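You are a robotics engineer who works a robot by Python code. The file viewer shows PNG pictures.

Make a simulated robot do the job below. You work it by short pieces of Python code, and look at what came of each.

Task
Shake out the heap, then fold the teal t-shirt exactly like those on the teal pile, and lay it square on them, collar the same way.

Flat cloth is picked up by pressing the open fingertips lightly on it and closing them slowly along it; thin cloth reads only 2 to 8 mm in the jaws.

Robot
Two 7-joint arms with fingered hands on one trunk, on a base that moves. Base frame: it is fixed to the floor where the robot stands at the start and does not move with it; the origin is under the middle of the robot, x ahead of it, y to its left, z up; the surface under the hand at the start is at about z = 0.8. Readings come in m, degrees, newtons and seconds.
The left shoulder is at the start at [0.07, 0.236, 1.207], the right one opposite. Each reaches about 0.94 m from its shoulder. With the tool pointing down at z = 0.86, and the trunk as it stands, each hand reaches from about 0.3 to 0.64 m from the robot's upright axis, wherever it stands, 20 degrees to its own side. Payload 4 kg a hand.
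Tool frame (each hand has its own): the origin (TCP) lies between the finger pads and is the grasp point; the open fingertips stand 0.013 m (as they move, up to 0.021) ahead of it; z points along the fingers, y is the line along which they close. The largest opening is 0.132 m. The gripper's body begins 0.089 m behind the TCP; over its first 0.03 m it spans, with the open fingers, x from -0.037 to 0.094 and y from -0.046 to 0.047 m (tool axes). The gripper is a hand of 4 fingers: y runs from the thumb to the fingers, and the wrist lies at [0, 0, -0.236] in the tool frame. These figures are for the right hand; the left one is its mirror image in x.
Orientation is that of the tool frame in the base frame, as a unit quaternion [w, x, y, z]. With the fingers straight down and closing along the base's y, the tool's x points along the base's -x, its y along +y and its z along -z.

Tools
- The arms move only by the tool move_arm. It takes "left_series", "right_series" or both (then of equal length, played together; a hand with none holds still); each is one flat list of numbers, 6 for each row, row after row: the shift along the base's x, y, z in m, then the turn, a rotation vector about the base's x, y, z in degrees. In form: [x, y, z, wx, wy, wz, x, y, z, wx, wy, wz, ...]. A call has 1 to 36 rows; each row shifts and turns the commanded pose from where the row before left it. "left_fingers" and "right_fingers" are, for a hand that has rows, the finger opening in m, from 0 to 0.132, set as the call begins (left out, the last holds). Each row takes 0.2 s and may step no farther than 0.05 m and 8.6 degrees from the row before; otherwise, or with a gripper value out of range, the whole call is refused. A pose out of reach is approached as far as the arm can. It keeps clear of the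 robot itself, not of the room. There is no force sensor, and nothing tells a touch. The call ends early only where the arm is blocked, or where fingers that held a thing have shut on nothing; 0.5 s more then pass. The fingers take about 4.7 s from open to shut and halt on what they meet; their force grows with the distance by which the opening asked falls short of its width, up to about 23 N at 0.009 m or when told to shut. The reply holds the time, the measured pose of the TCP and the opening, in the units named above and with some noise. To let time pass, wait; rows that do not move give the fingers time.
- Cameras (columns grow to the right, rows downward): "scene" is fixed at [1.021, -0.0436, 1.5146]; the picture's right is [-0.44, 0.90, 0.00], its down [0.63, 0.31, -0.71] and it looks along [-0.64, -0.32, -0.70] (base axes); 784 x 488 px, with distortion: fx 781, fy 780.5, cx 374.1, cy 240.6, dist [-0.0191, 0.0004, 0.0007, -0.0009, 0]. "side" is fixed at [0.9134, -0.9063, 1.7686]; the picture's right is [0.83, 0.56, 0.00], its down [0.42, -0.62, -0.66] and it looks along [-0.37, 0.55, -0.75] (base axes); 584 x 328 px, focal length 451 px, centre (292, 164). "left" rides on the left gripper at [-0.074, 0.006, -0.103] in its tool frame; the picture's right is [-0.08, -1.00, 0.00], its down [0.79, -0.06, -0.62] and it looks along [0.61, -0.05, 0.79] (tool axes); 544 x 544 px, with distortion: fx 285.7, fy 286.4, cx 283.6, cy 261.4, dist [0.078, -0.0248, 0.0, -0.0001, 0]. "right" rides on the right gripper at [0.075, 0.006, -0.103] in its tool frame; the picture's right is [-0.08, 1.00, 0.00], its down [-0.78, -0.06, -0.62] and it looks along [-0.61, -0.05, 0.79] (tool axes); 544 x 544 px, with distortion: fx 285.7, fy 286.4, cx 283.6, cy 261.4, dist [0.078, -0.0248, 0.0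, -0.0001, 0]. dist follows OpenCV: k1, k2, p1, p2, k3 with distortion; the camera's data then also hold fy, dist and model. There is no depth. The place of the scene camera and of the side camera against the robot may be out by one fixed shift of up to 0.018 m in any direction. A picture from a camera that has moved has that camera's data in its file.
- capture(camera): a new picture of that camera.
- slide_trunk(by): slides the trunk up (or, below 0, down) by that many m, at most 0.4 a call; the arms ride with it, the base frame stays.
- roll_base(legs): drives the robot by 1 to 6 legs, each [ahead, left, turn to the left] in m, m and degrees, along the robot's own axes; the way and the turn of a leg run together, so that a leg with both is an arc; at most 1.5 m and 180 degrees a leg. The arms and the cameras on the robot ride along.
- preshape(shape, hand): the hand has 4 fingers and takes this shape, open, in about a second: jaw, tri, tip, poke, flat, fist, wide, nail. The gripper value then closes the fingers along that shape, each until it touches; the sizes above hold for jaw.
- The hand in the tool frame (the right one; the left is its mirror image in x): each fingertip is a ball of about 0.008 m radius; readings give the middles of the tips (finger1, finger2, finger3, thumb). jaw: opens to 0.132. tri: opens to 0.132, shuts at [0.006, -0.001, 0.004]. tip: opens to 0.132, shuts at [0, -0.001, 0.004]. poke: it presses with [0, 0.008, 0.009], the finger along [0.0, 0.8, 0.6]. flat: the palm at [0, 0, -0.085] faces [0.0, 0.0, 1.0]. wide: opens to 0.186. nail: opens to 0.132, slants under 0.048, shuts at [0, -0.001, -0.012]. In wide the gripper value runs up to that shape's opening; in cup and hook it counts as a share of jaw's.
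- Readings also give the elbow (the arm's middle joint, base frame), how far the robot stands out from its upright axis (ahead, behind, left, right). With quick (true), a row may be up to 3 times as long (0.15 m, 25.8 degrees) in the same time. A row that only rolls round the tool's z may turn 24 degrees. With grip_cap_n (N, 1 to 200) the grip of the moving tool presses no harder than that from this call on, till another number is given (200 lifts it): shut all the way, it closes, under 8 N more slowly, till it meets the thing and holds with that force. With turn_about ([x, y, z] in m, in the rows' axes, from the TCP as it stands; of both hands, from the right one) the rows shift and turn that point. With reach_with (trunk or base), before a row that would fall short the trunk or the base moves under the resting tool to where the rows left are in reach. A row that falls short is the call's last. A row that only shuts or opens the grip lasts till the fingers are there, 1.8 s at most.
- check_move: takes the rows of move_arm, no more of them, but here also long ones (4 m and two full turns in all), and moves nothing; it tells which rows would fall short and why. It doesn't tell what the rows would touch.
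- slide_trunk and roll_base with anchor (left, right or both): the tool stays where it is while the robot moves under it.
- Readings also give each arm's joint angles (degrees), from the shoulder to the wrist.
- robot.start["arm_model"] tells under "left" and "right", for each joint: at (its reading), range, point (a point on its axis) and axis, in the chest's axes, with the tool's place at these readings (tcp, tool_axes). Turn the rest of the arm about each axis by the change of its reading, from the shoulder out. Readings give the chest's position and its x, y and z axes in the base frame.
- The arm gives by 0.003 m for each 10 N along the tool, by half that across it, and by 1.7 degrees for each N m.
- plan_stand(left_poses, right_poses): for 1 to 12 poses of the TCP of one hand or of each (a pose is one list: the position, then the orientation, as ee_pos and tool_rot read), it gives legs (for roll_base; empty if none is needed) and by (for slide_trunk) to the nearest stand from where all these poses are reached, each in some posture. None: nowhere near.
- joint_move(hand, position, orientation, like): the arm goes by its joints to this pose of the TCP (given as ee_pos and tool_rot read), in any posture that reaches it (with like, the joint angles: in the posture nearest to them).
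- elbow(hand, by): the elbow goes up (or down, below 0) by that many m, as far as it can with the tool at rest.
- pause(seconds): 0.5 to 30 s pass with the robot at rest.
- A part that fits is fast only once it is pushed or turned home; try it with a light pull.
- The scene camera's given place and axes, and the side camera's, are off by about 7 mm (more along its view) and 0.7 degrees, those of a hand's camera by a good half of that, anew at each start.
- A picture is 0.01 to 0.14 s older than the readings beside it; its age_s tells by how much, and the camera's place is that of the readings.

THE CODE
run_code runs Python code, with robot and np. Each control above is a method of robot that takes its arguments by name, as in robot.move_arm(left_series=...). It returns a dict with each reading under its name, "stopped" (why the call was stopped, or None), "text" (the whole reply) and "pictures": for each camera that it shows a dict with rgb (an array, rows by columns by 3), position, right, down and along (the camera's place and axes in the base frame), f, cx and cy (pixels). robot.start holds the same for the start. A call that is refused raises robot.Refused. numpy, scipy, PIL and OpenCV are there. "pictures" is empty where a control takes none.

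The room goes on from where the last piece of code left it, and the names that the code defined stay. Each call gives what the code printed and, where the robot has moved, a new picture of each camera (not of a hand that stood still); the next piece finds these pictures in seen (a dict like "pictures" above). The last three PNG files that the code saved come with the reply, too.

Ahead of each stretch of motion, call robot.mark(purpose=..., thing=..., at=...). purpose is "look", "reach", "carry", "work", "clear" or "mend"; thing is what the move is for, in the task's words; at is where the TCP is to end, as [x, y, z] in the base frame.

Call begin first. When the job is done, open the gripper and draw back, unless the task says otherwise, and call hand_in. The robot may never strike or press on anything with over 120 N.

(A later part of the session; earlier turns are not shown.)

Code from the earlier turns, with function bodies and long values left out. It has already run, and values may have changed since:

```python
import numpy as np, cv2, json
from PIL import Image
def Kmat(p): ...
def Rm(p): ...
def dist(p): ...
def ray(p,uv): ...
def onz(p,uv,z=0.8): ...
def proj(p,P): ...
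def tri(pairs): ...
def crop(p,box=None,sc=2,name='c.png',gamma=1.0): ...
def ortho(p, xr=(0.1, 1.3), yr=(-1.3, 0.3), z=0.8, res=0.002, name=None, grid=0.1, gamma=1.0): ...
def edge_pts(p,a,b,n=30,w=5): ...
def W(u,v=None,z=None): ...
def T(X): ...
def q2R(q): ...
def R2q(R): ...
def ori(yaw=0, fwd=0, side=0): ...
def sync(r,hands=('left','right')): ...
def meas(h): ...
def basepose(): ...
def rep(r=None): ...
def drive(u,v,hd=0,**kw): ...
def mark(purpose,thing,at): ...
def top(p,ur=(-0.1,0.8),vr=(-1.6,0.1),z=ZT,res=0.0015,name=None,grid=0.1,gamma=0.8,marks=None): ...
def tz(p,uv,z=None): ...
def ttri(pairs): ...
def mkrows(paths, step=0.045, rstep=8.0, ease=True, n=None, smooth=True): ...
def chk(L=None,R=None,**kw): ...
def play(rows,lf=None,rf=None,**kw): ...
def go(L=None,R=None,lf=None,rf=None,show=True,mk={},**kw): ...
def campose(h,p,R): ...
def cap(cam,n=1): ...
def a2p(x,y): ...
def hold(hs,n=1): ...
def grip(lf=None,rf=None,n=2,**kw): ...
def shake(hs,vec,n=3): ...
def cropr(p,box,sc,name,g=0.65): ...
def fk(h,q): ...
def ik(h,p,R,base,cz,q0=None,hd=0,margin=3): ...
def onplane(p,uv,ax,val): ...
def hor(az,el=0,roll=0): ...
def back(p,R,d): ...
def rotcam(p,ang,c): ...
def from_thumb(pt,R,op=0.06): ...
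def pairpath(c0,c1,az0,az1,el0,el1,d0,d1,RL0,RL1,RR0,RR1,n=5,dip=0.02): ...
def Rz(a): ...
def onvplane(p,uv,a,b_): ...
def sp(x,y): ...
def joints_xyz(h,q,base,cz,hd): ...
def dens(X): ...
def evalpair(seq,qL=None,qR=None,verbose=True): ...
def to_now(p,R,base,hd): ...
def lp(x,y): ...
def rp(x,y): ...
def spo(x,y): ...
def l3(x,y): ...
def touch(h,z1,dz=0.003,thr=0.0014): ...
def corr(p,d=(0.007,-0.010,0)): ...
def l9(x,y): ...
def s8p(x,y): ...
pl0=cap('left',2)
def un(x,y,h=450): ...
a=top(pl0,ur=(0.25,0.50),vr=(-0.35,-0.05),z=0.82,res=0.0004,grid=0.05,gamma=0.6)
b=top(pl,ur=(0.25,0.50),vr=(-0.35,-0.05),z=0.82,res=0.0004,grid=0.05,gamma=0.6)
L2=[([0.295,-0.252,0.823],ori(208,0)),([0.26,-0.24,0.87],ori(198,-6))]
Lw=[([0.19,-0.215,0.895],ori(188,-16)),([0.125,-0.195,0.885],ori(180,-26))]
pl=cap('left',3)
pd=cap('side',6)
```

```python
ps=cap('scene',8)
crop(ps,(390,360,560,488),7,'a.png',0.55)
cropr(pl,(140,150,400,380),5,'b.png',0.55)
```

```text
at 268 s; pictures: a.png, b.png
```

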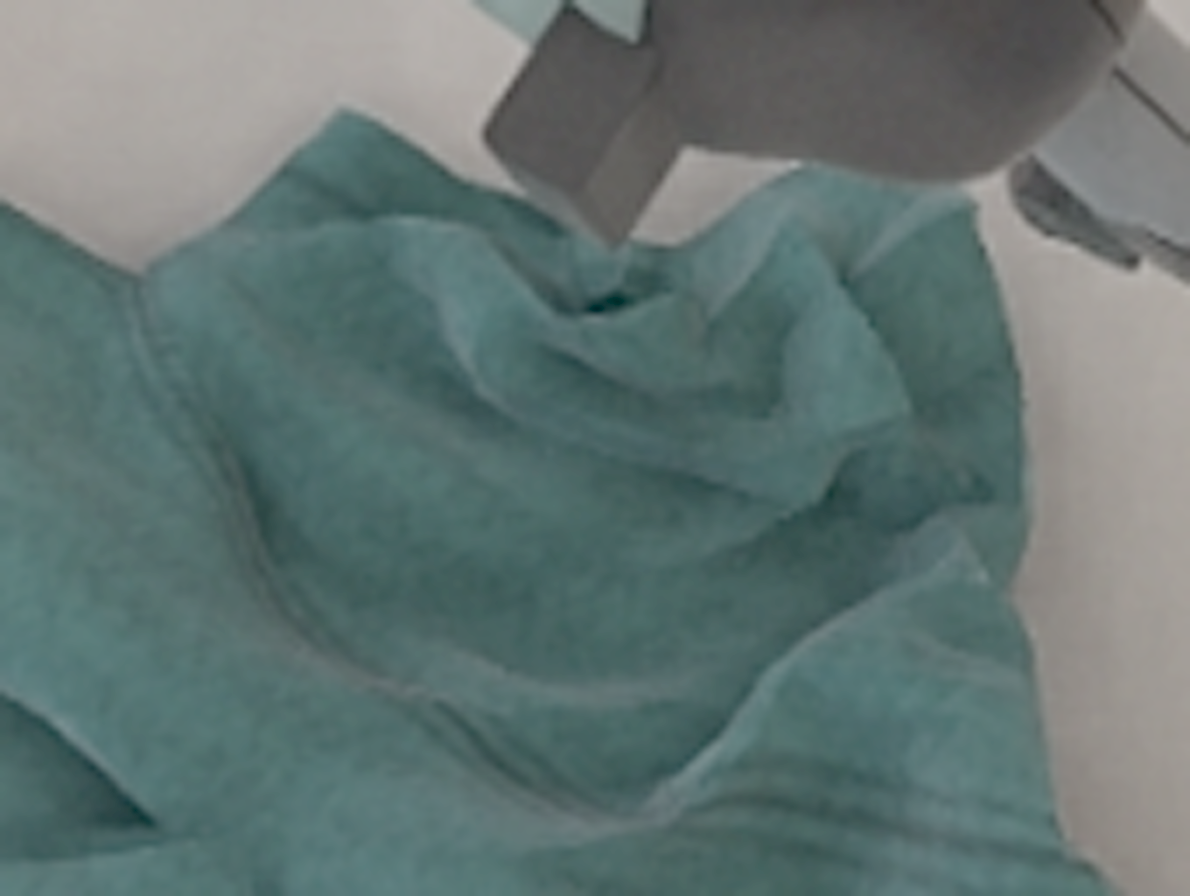

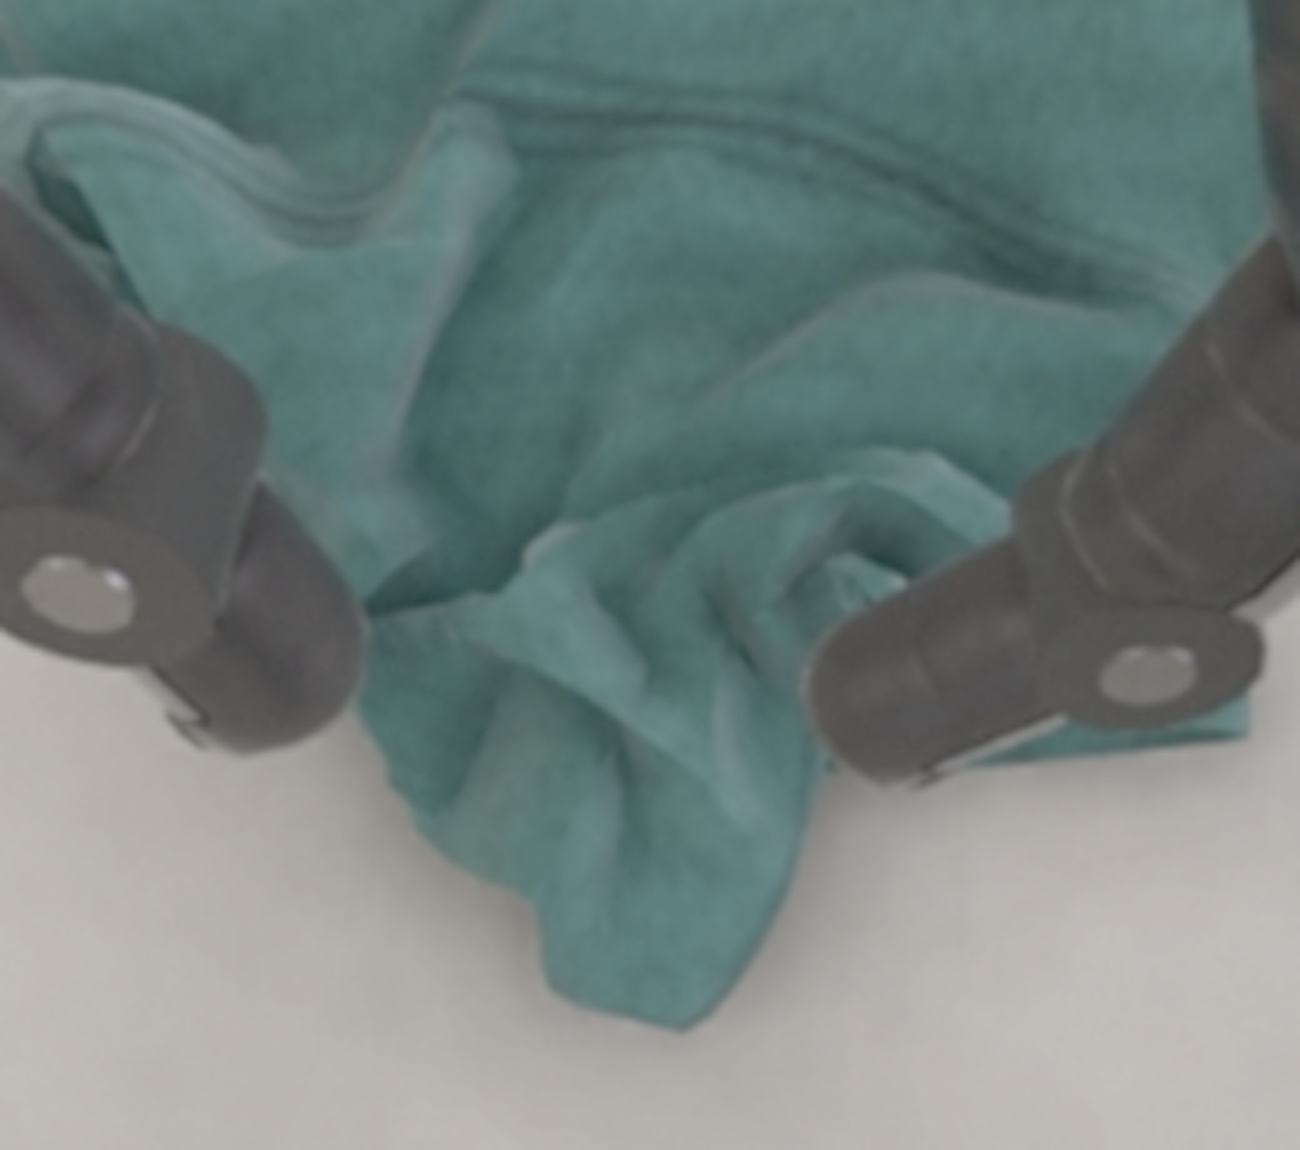

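```python
go(L=[([0.108,-0.2,0.85],ori(180,-24)),([0.104,-0.2,0.818],ori(180,-24))],show=False)
grip(lf=0.0,n=1)
mark('work','near sleeve of the teal t-shirt',[0.345,-0.2,0.865])
Lw=[([0.125,-0.198,0.875],ori(180,-25)),([0.165,-0.196,0.935],ori(180,-27)),([0.215,-0.195,0.968],ori(180,-30))]
go(L=Lw)
pl=cap('left',3); pd=cap('side',6); ps=cap('scene',4)
cropr(pl,(0,0,544,544),2,'a.png',0.6)
top(corr(pd),ur=(0.05,0.6),vr=(-0.6,0.02),z=0.81,res=0.0007,grid=0.05,gamma=0.6,name='b.png');
crop(ps,(250,230,650,488),3,'c.png',0.55)
```

```text
left open 0.0 [[-0.0226, 0.0897, -0.0021], [0.0002, 0.007, 0.0069], [0.023, 0.0898, -0.0027], [0.0, -0.0104, 0.0053]] dz [-0.0006  0.0002 -0.    ]
t 271.1
t 272.9 stopped None base (array([-0.1225, -0.4277]), np.float64(-0.34999999999999964)) chest z 1.1693
left [ 0.2146 -0.1946  0.9679] z [-0.5   0.   -0.87] y [-0. -1.  0.] open 0.0 q [133.6, 38.8, -131.9, 121.3, -74.6, 50.5, 68.5] elb [0.17 0.01 1.35]
right [ 0.4463 -0.7151  0.8266] z [ 0.21 -0.   -0.98] y [-0.  1. -0.] open 0.0 q [107.5, 47.9, -121.4, 103.9, -62.4, -3.0, 54.0] elb [ 0.19 -0.9   1.23]
at 273 s; pictures: scene, left, side, a.png, b.png, c.png
```

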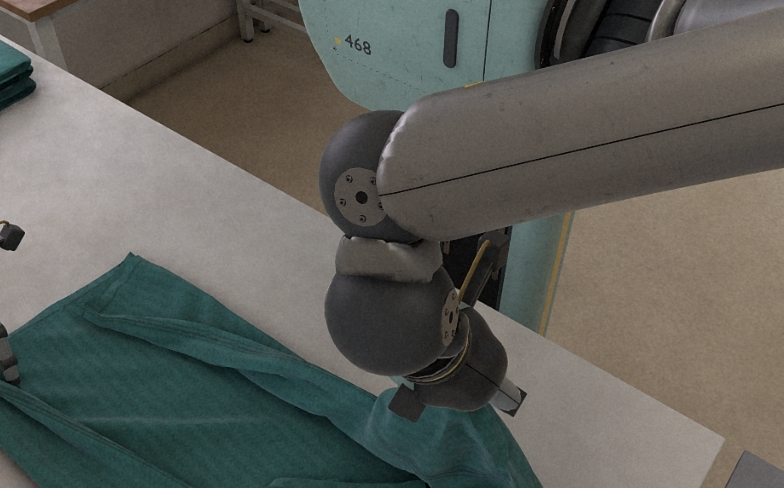

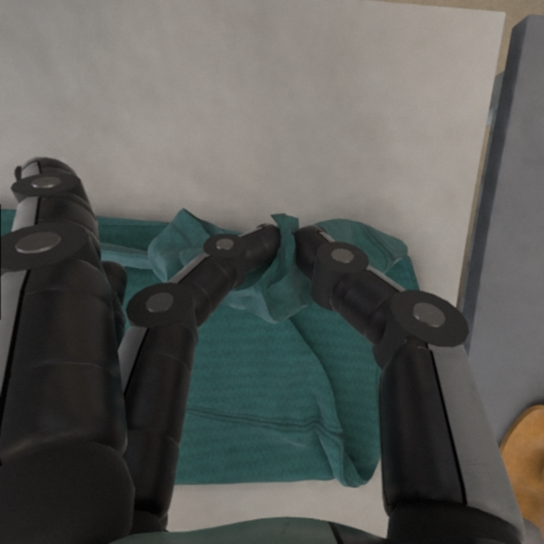

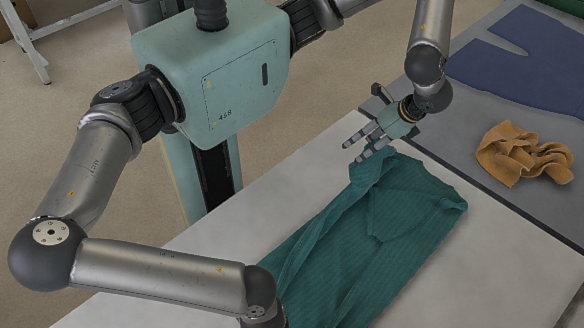

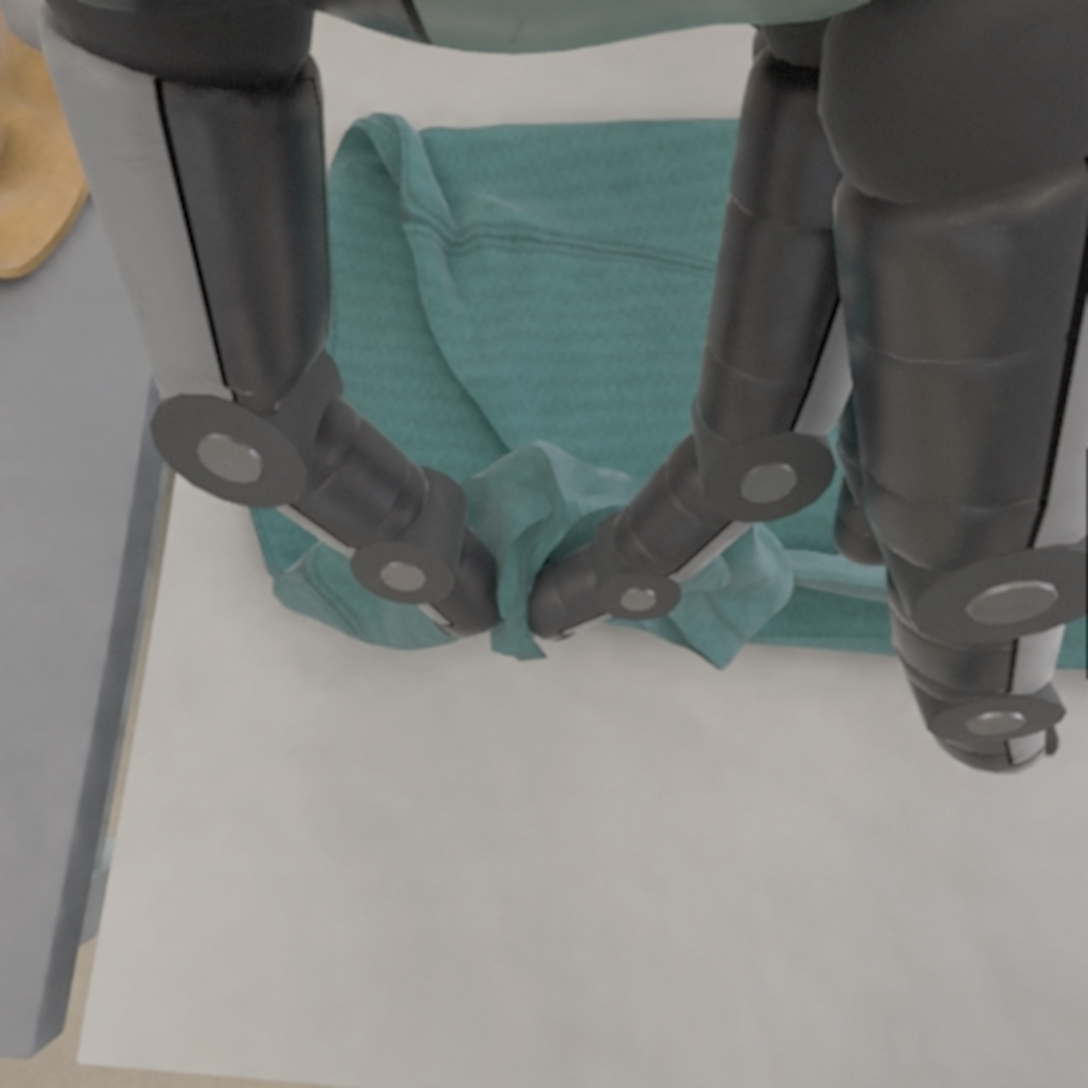

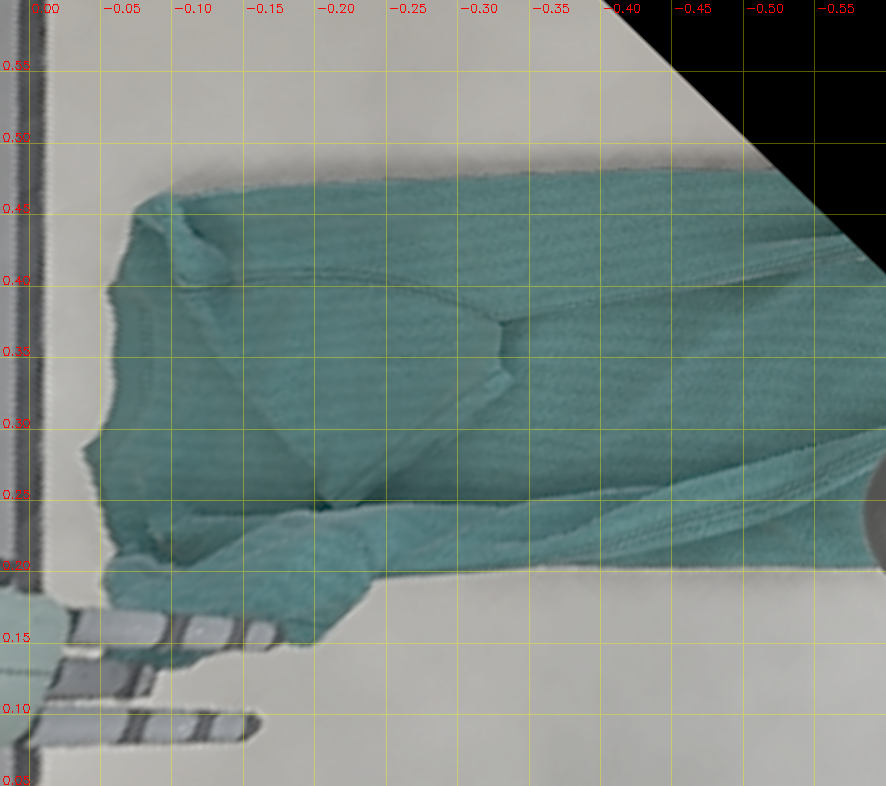

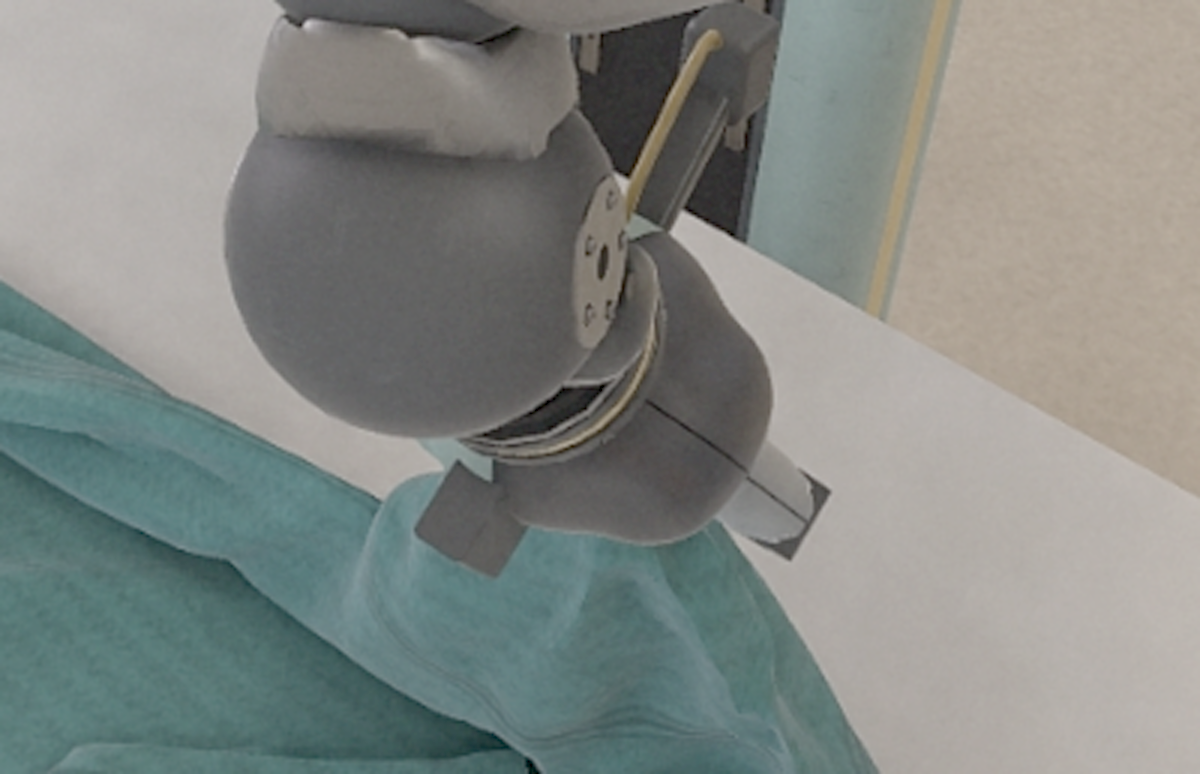

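```python
Lw=[([0.28,-0.195,0.95],ori(180,-33)),([0.325,-0.196,0.91],ori(180,-35)),([0.352,-0.197,0.868],ori(180,-35))]
r=chk(L=Lw)
if 'every row is in reach' in r['text']: go(L=Lw)
pl=cap('left',3); pd=cap('side',6); ps=cap('scene',4)
cropr(pl,(0,0,544,544),2,'a.png',0.6)
top(corr(pd),ur=(0.05,0.6),vr=(-0.6,0.02),z=0.81,res=0.0007,grid=0.05,gamma=0.6,name='b.png');
top(pl,ur=(0.1,0.5),vr=(-0.5,0.0),z=0.81,res=0.0006,grid=0.05,gamma=0.6,name='c.png');
```

```text
5 rows: every row is in reach
left fingertips at the last pose, as now bent (base frame): [[0.742, -0.249, 0.88], [0.774, -0.178, 0.862], [0.779, -0.253, 0.852], [0.779, -0.161, 0.864]]
t 274.7 stopped None base (array([-0.1225, -0.4277]), np.float64(-0.34999999999999964)) chest z 1.1692
left [ 0.3523 -0.1974  0.8681] z [-0.58  0.   -0.82] y [-0.01 -1.    0.  ] open 0.0 q [113.1, 15.3, -145.3, 79.0, -73.3, 59.6, 44.1] elb [ 0.27 -0.12  1.28]
right [ 0.4463 -0.7156  0.8263] z [ 0.21 -0.   -0.98] y [-0.  1. -0.] open 0.0 q [107.6, 48.0, -121.3, 104.1, -62.4, -3.1, 54.1] elb [ 0.19 -0.9   1.23]
at 275 s; pictures: scene, left, side, a.png, b.png, c.png
```

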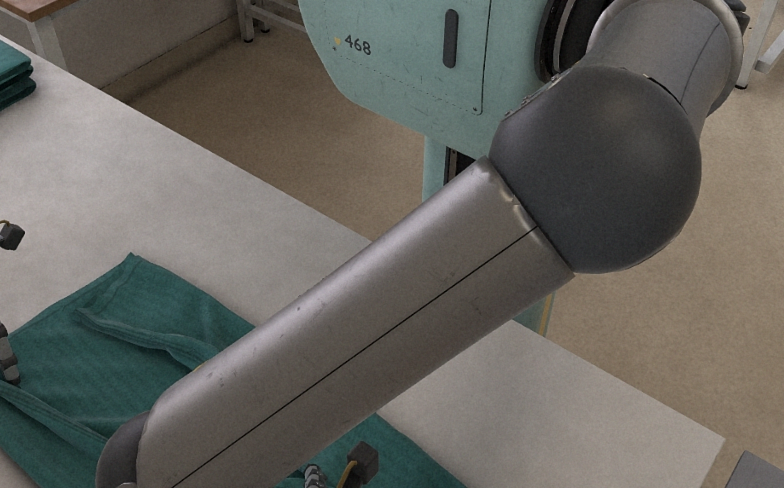

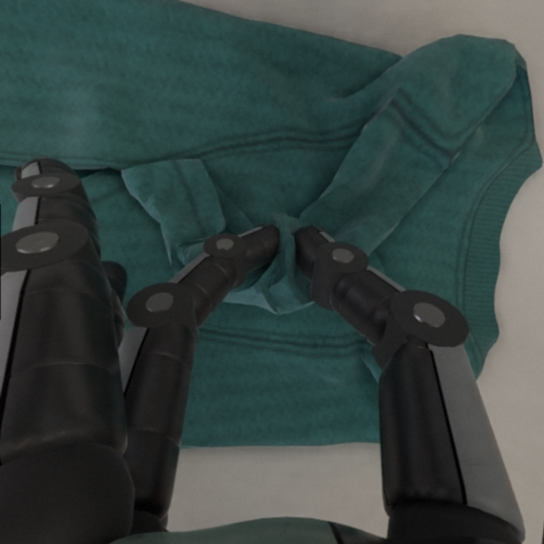

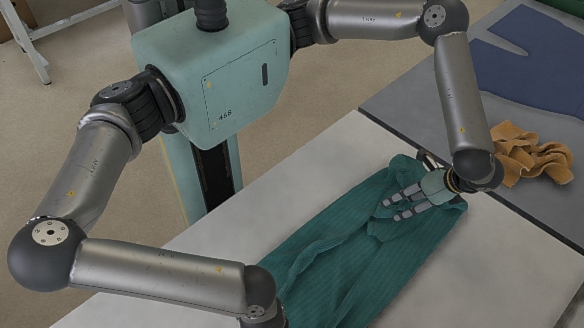

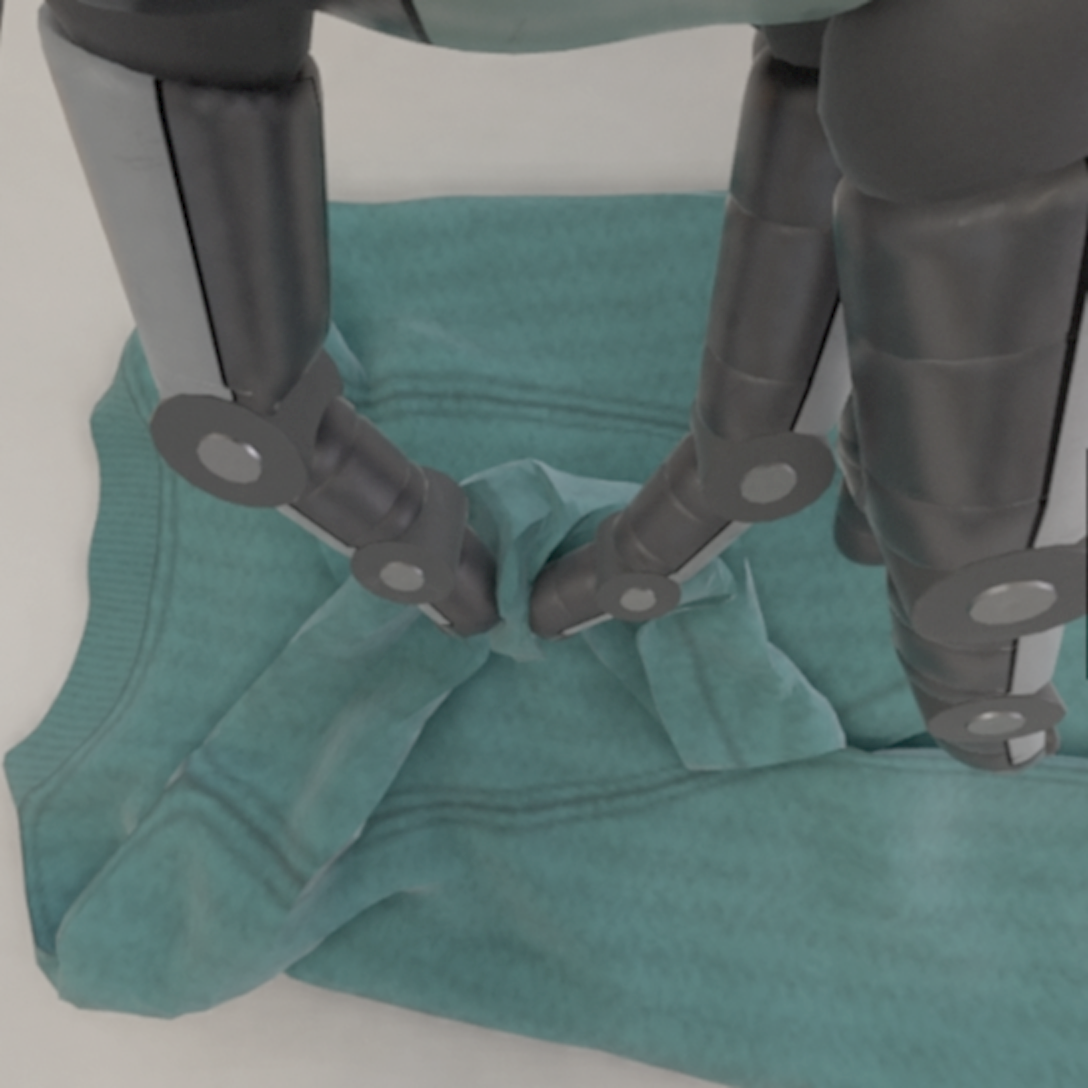

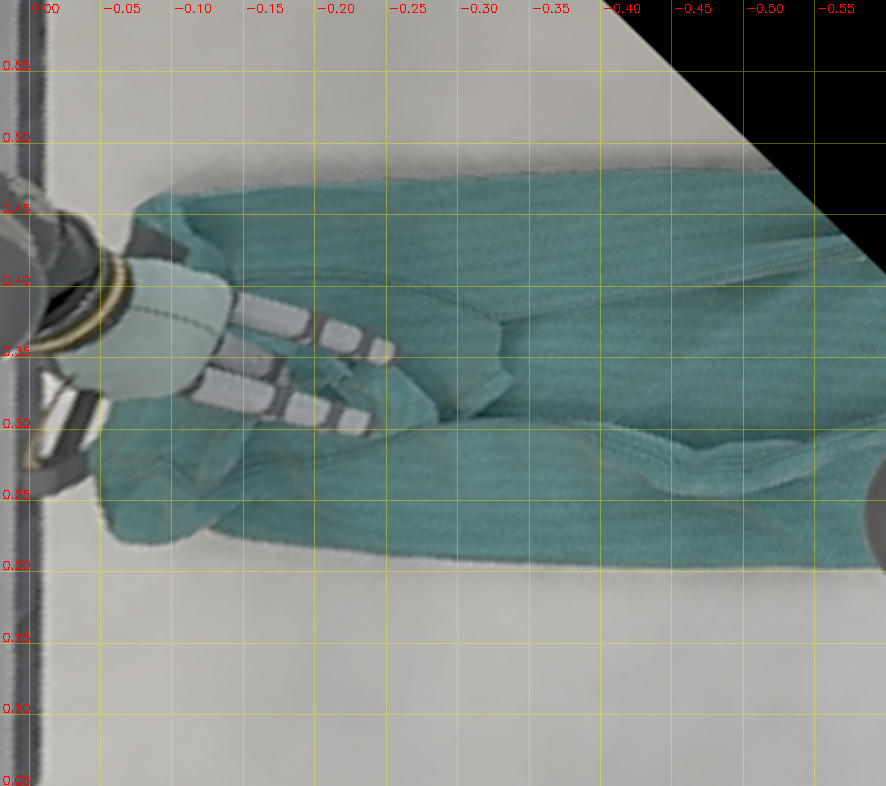

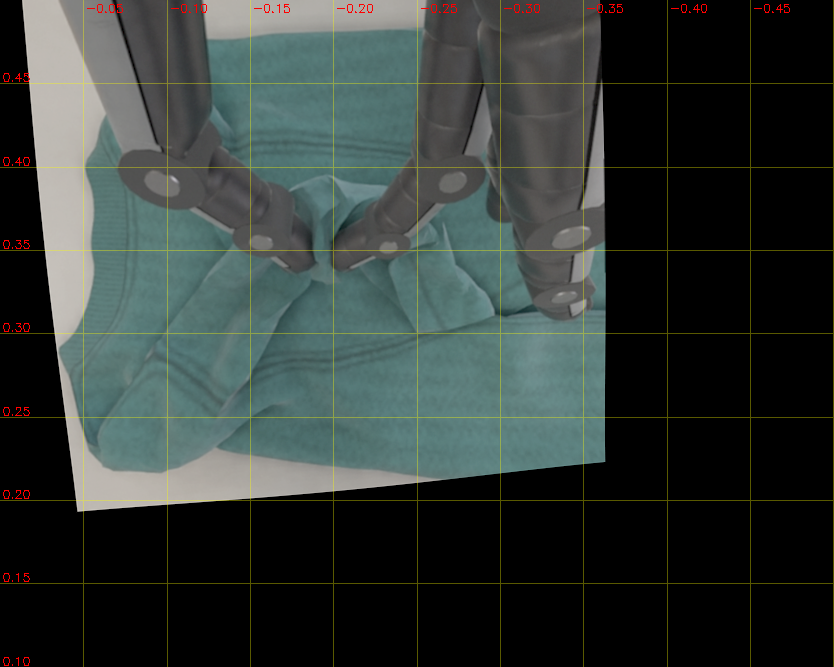

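```python
ps=cap('scene',8); pr=cap('right',3)
top(corr(ps),ur=(0.15,0.52),vr=(-0.78,-0.3),z=0.81,res=0.0005,grid=0.05,gamma=0.6,name='a.png');
crop(ps,(0,230,300,450),4,'b.png',0.55)
top(pr,ur=(0.3,0.56),vr=(-0.8,-0.5),z=0.808,res=0.0005,grid=0.05,gamma=0.6,name='c.png');
```

```text
at 275 s; pictures: a.png, b.png, c.png
```

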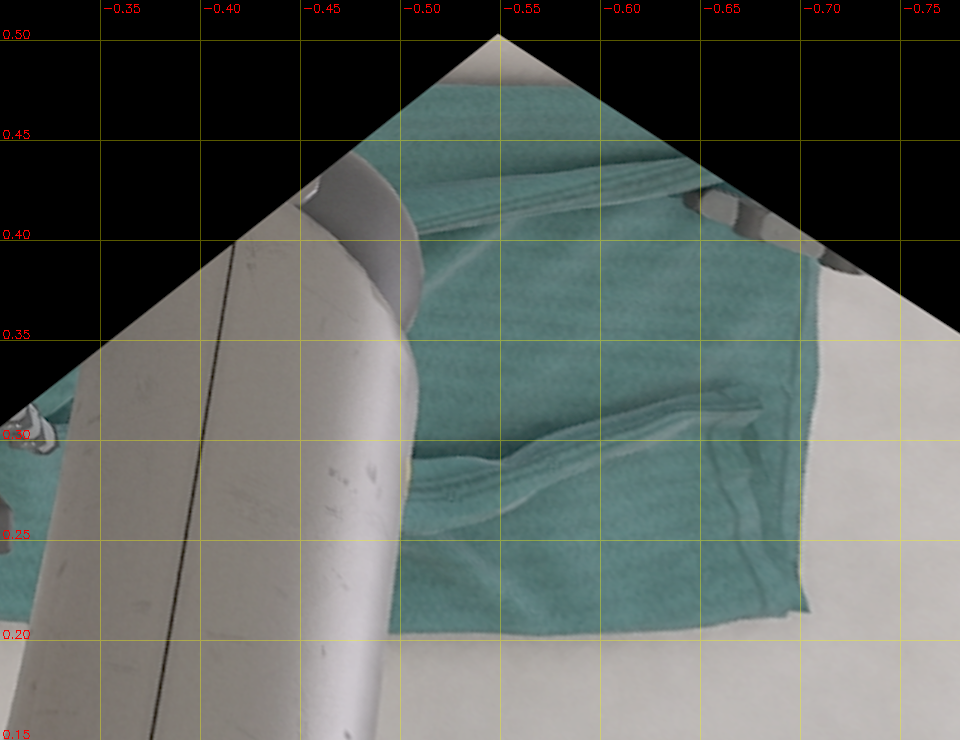

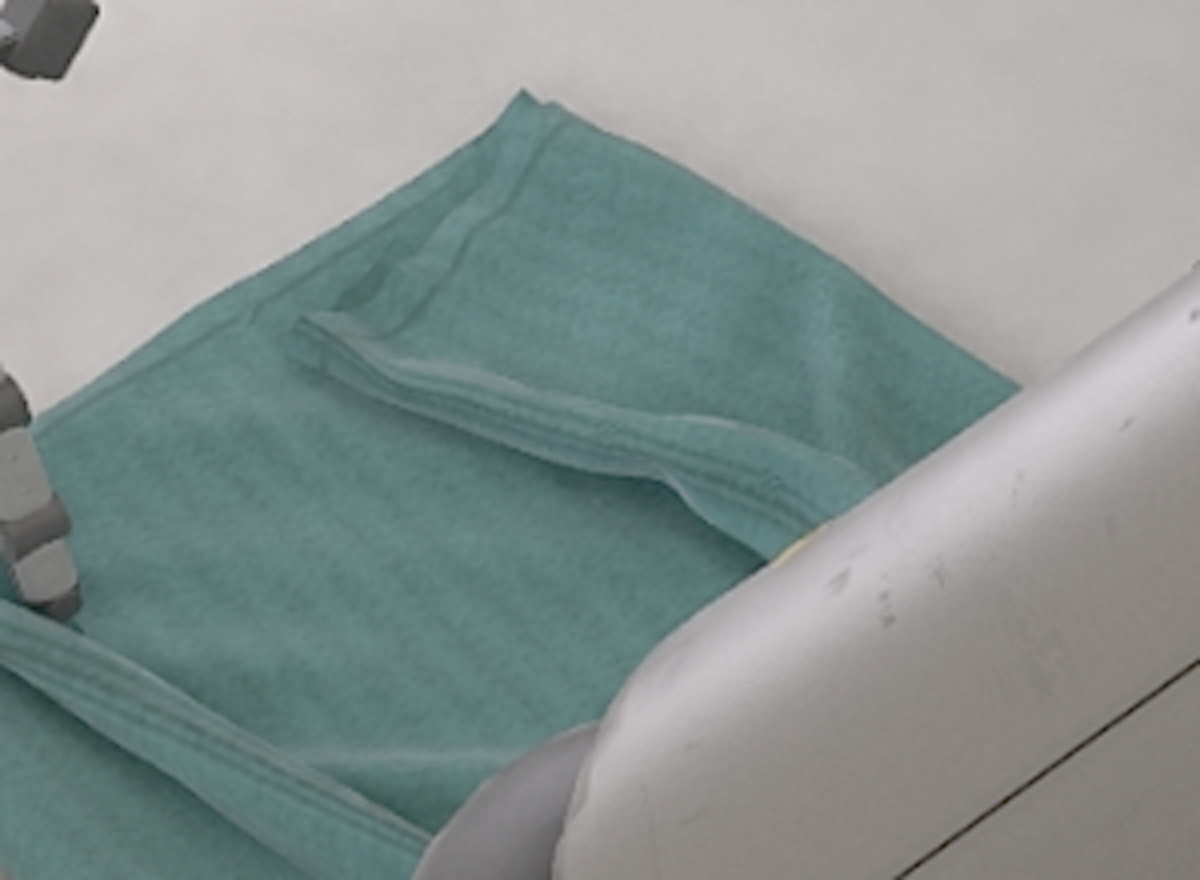

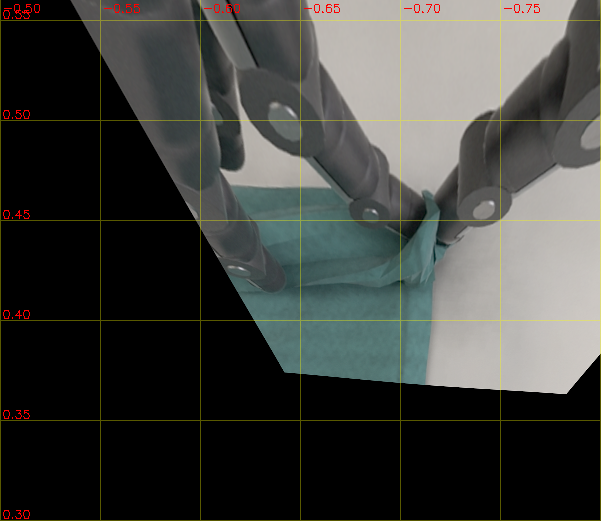

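```python
R1=[([0.43,-0.705,0.824],ori(0,12)),([0.375,-0.70,0.823],ori(0,8))]
for y in (90,-90):
    R2=[([0.35,-0.69,0.86],ori(y*0.3,4)),([0.316,-0.668,0.87],ori(y,0)),([0.316,-0.668,0.822],ori(y,0))]
    chk(R=R1+R2)
    print(ik('right',[0.316,-0.668,0.822],ori(y,0),basepose()[0],1.169))
```

```text
16 rows: every row is in reach
right fingertips at the last pose, as now bent (base frame): [[0.567, -0.633, 0.819], [0.639, -0.625, 0.816], [0.567, -0.586, 0.822], [0.655, -0.628, 0.818]]
(array([ 113.2351,   45.9771, -127.6072,  121.8767,  -64.4514,    3.3711,  -18.6827]), np.float64(9.00073635253796e-06), array([ 0.1893, -0.8937,  1.2555]))
16 rows: every row is in reach
right fingertips at the last pose, as now bent (base frame): [[0.729, -0.62, 0.819], [0.657, -0.628, 0.816], [0.728, -0.667, 0.822], [0.641, -0.625, 0.818]]
(array([ 104.4879,   49.5143, -115.6677,  121.1167,  -72.7445,    0.8266,  159.5892]), np.float64(1.5030173309293456e-05), array([ 0.1861, -0.907 ,  1.2195]))
at 275 s; pictures: scene, side
```

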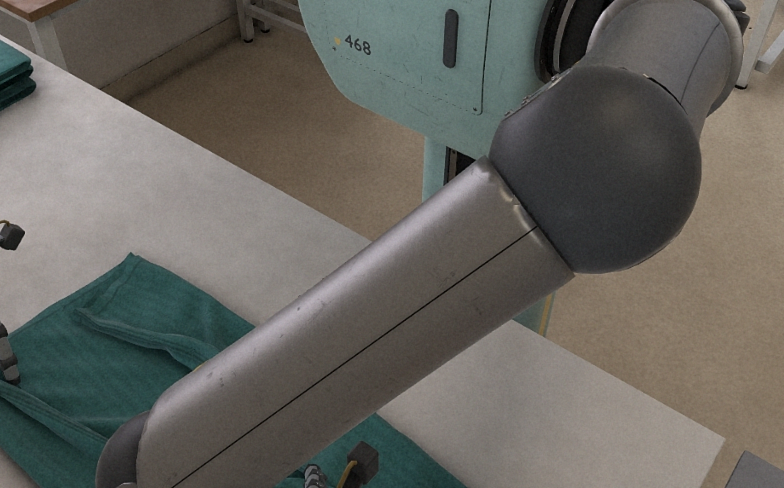

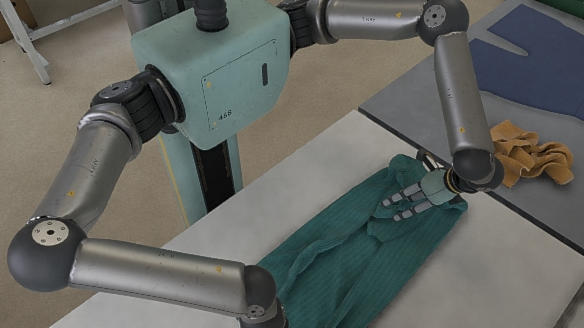

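```python
mark('clear','far hem corner of the teal t-shirt',[0.375,-0.70,0.823])
grip(rf=0.036,n=1)
go(R=R1,mk=dict(step=0.025),show=False)
mark('reach','near flap hem corner of the teal t-shirt',[0.316,-0.668,0.822])
go(R=[([0.35,-0.69,0.86],ori(25,4)),([0.316,-0.675,0.865],ori(90,0))])
pr=cap('right',3); ps=cap('scene',3)
cropr(pr,(0,0,544,544),2,'a.png',0.6)
top(pr,ur=(0.15,0.52),vr=(-0.78,-0.35),z=0.812,res=0.0005,grid=0.05,gamma=0.6,name='c.png');
```

```text
right open 0.0389 [[0.0233, 0.1025, -0.0112], [-0.0001, 0.0271, 0.0051], [-0.0235, 0.1027, -0.0123], [0.0004, -0.0277, 0.0026]] dz [ 0.0008 -0.001   0.0001]
t 276.1
t 280.5 stopped None base (array([-0.1225, -0.4277]), np.float64(-0.34999999999999964)) chest z 1.1694
left [ 0.3526 -0.1974  0.8682] z [-0.58  0.   -0.82] y [-0.01 -1.   -0.  ] open 0.0 q [113.1, 15.4, -145.2, 79.0, -73.3, 59.5, 44.2] elb [ 0.27 -0.12  1.28]
right [ 0.3164 -0.6756  0.8651] z [-0.  0. -1.] y [-1. -0.  0.] open 0.0385 q [118.1, 48.3, -124.0, 123.7, -69.6, 8.4, -18.8] elb [ 0.17 -0.91  1.27]
at 281 s; pictures: scene, right, side, a.png, c.png
```

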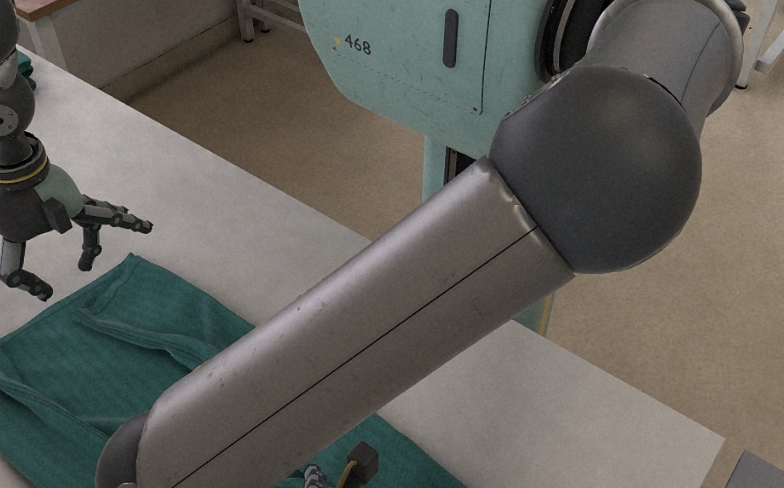

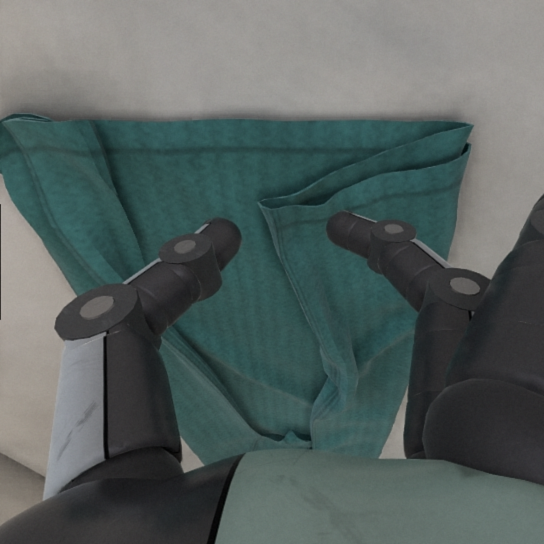

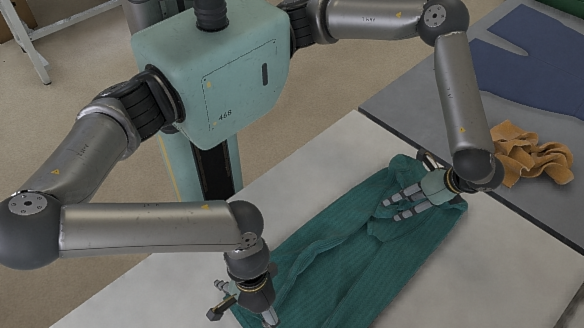

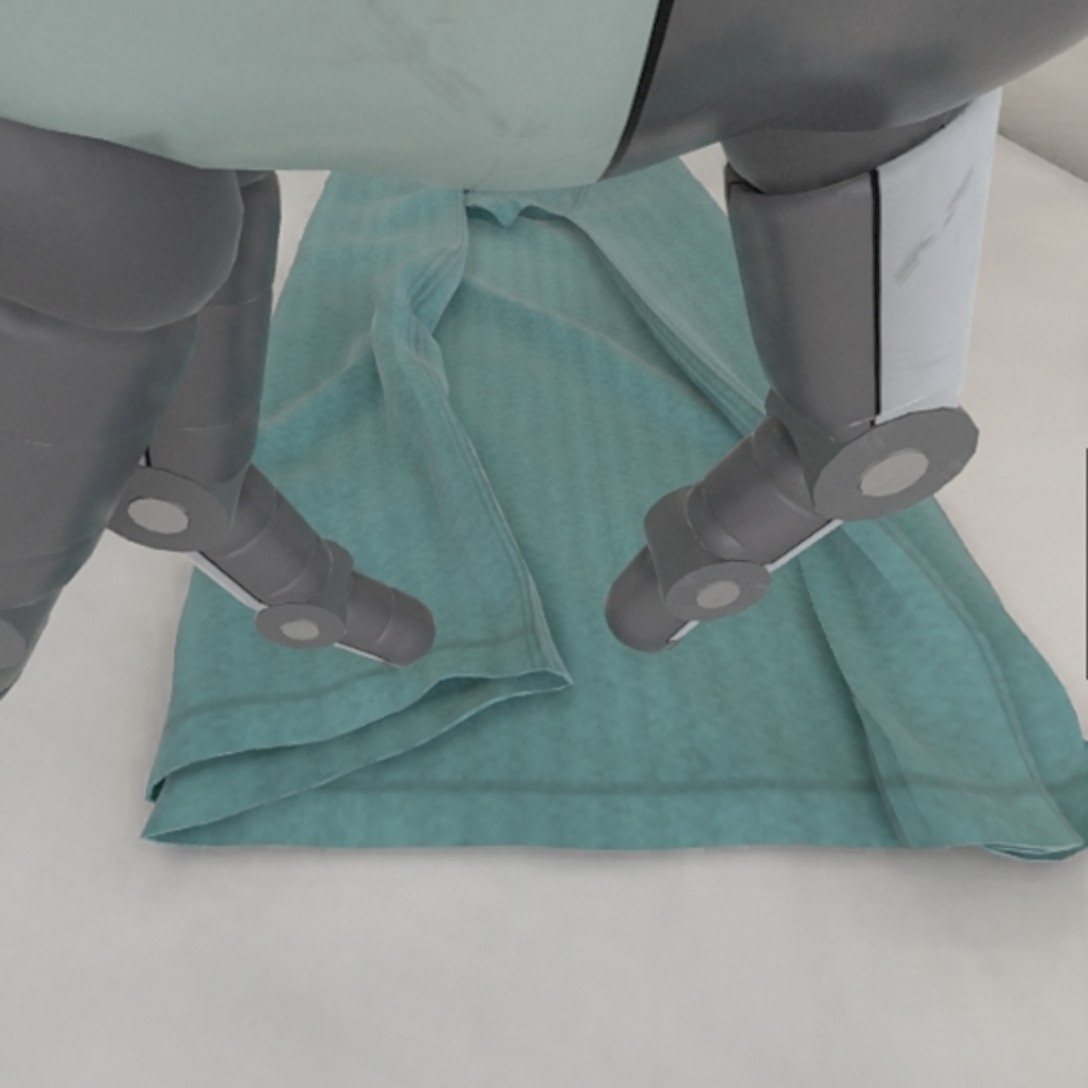

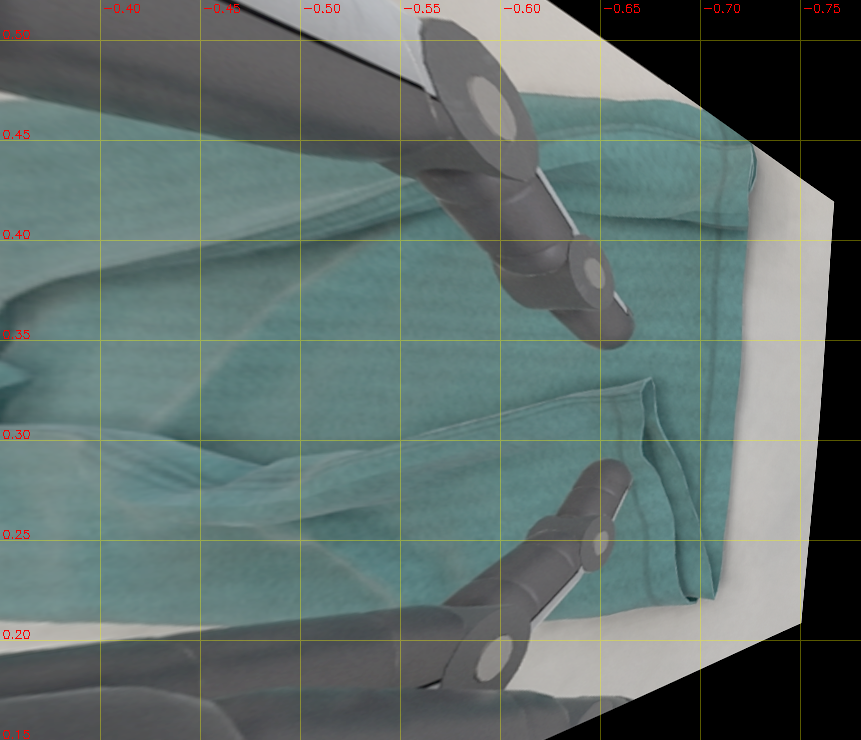

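```python
print(ttri([(corr(ps),(75.5,310.5)),(pr,(258.5,202))]))
print(ttri([(corr(ps),(130.5,252.5)),(pr,(473,125))]))
print(tz(pr,np.array([[258.5,202],[473,125]]),0.808))
crop(ps,(0,230,200,400),6,'b.png',0.55)
```

```text
(array([ 0.3248, -0.6749,  0.8154]), array([0.0059, 0.0059]))
(array([ 0.2152, -0.7051,  0.8069]), array([0.0019, 0.0019]))
[[ 0.3314 -0.6733  0.808 ]
 [ 0.2181 -0.7056  0.808 ]]
at 281 s; pictures: b.png
```

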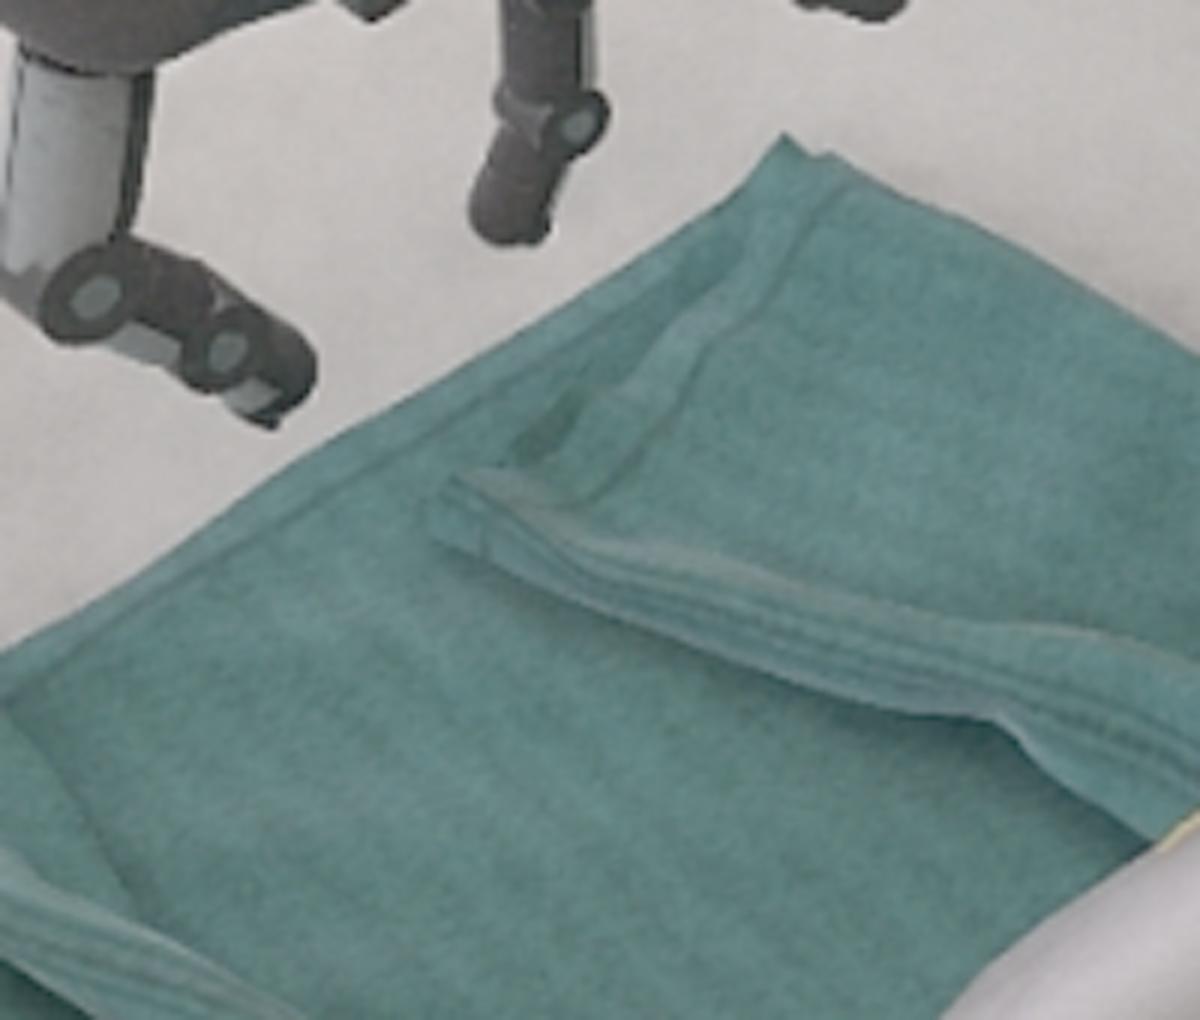

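```python
go(R=[([0.316,-0.663,0.821],ori(90,0))],show=False)
grip(rf=0.0,n=1)
mark('work','near side fold of the teal t-shirt',[0.296,-0.70,0.822])
go(L=[([0.32,-0.2,0.91],ori(180,-35)),([0.27,-0.205,0.945],ori(180,-33))],
   R=[([0.305,-0.675,0.85],ori(90,0)),([0.27,-0.70,0.872],ori(90,0))],mk=dict(step=0.025))
pr=cap('right',3); ps=cap('scene',3); pl=cap('left',3); pd=cap('side',4)
cropr(pr,(0,0,544,544),2,'a.png',0.6)
cropr(pl,(0,0,544,544),2,'b.png',0.6)
a=top(corr(ps),ur=(0.1,0.55),vr=(-0.8,0.0),z=0.808,res=0.001,grid=0.05,gamma=0.6)
b=top(corr(pd),ur=(0.1,0.55),vr=(-0.8,0.0),z=0.808,res=0.001,grid=0.05,gamma=0.6)
Image.fromarray(np.vstack([a,b])).save('c.png')
```

```text
right open 0.0 [[0.0232, 0.0876, 0.0002], [-0.0005, 0.0078, 0.0056], [-0.023, 0.0911, -0.0033], [-0.0003, -0.0081, 0.005]] dz [-0.0002 -0.0011  0.0002]
t 284.6
t 286.4 stopped None base (array([-0.1225, -0.4277]), np.float64(-0.34999999999999964)) chest z 1.1689
left [ 0.2702 -0.205   0.9454] z [-0.55  0.01 -0.84] y [-0. -1. -0.] open 0.0 q [126.5, 29.2, -134.9, 105.7, -75.6, 53.7, 59.2] elb [ 0.21 -0.04  1.34]
right [ 0.2699 -0.7012  0.8719] z [-0. -0. -1.] y [-1.  0.  0.] open 0.0 q [122.1, 56.2, -125.5, 132.7, -72.5, 7.3, -18.0] elb [ 0.14 -0.94  1.27]
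at 287 s; pictures: scene, right, left, side, a.png, b.png, c.png
```

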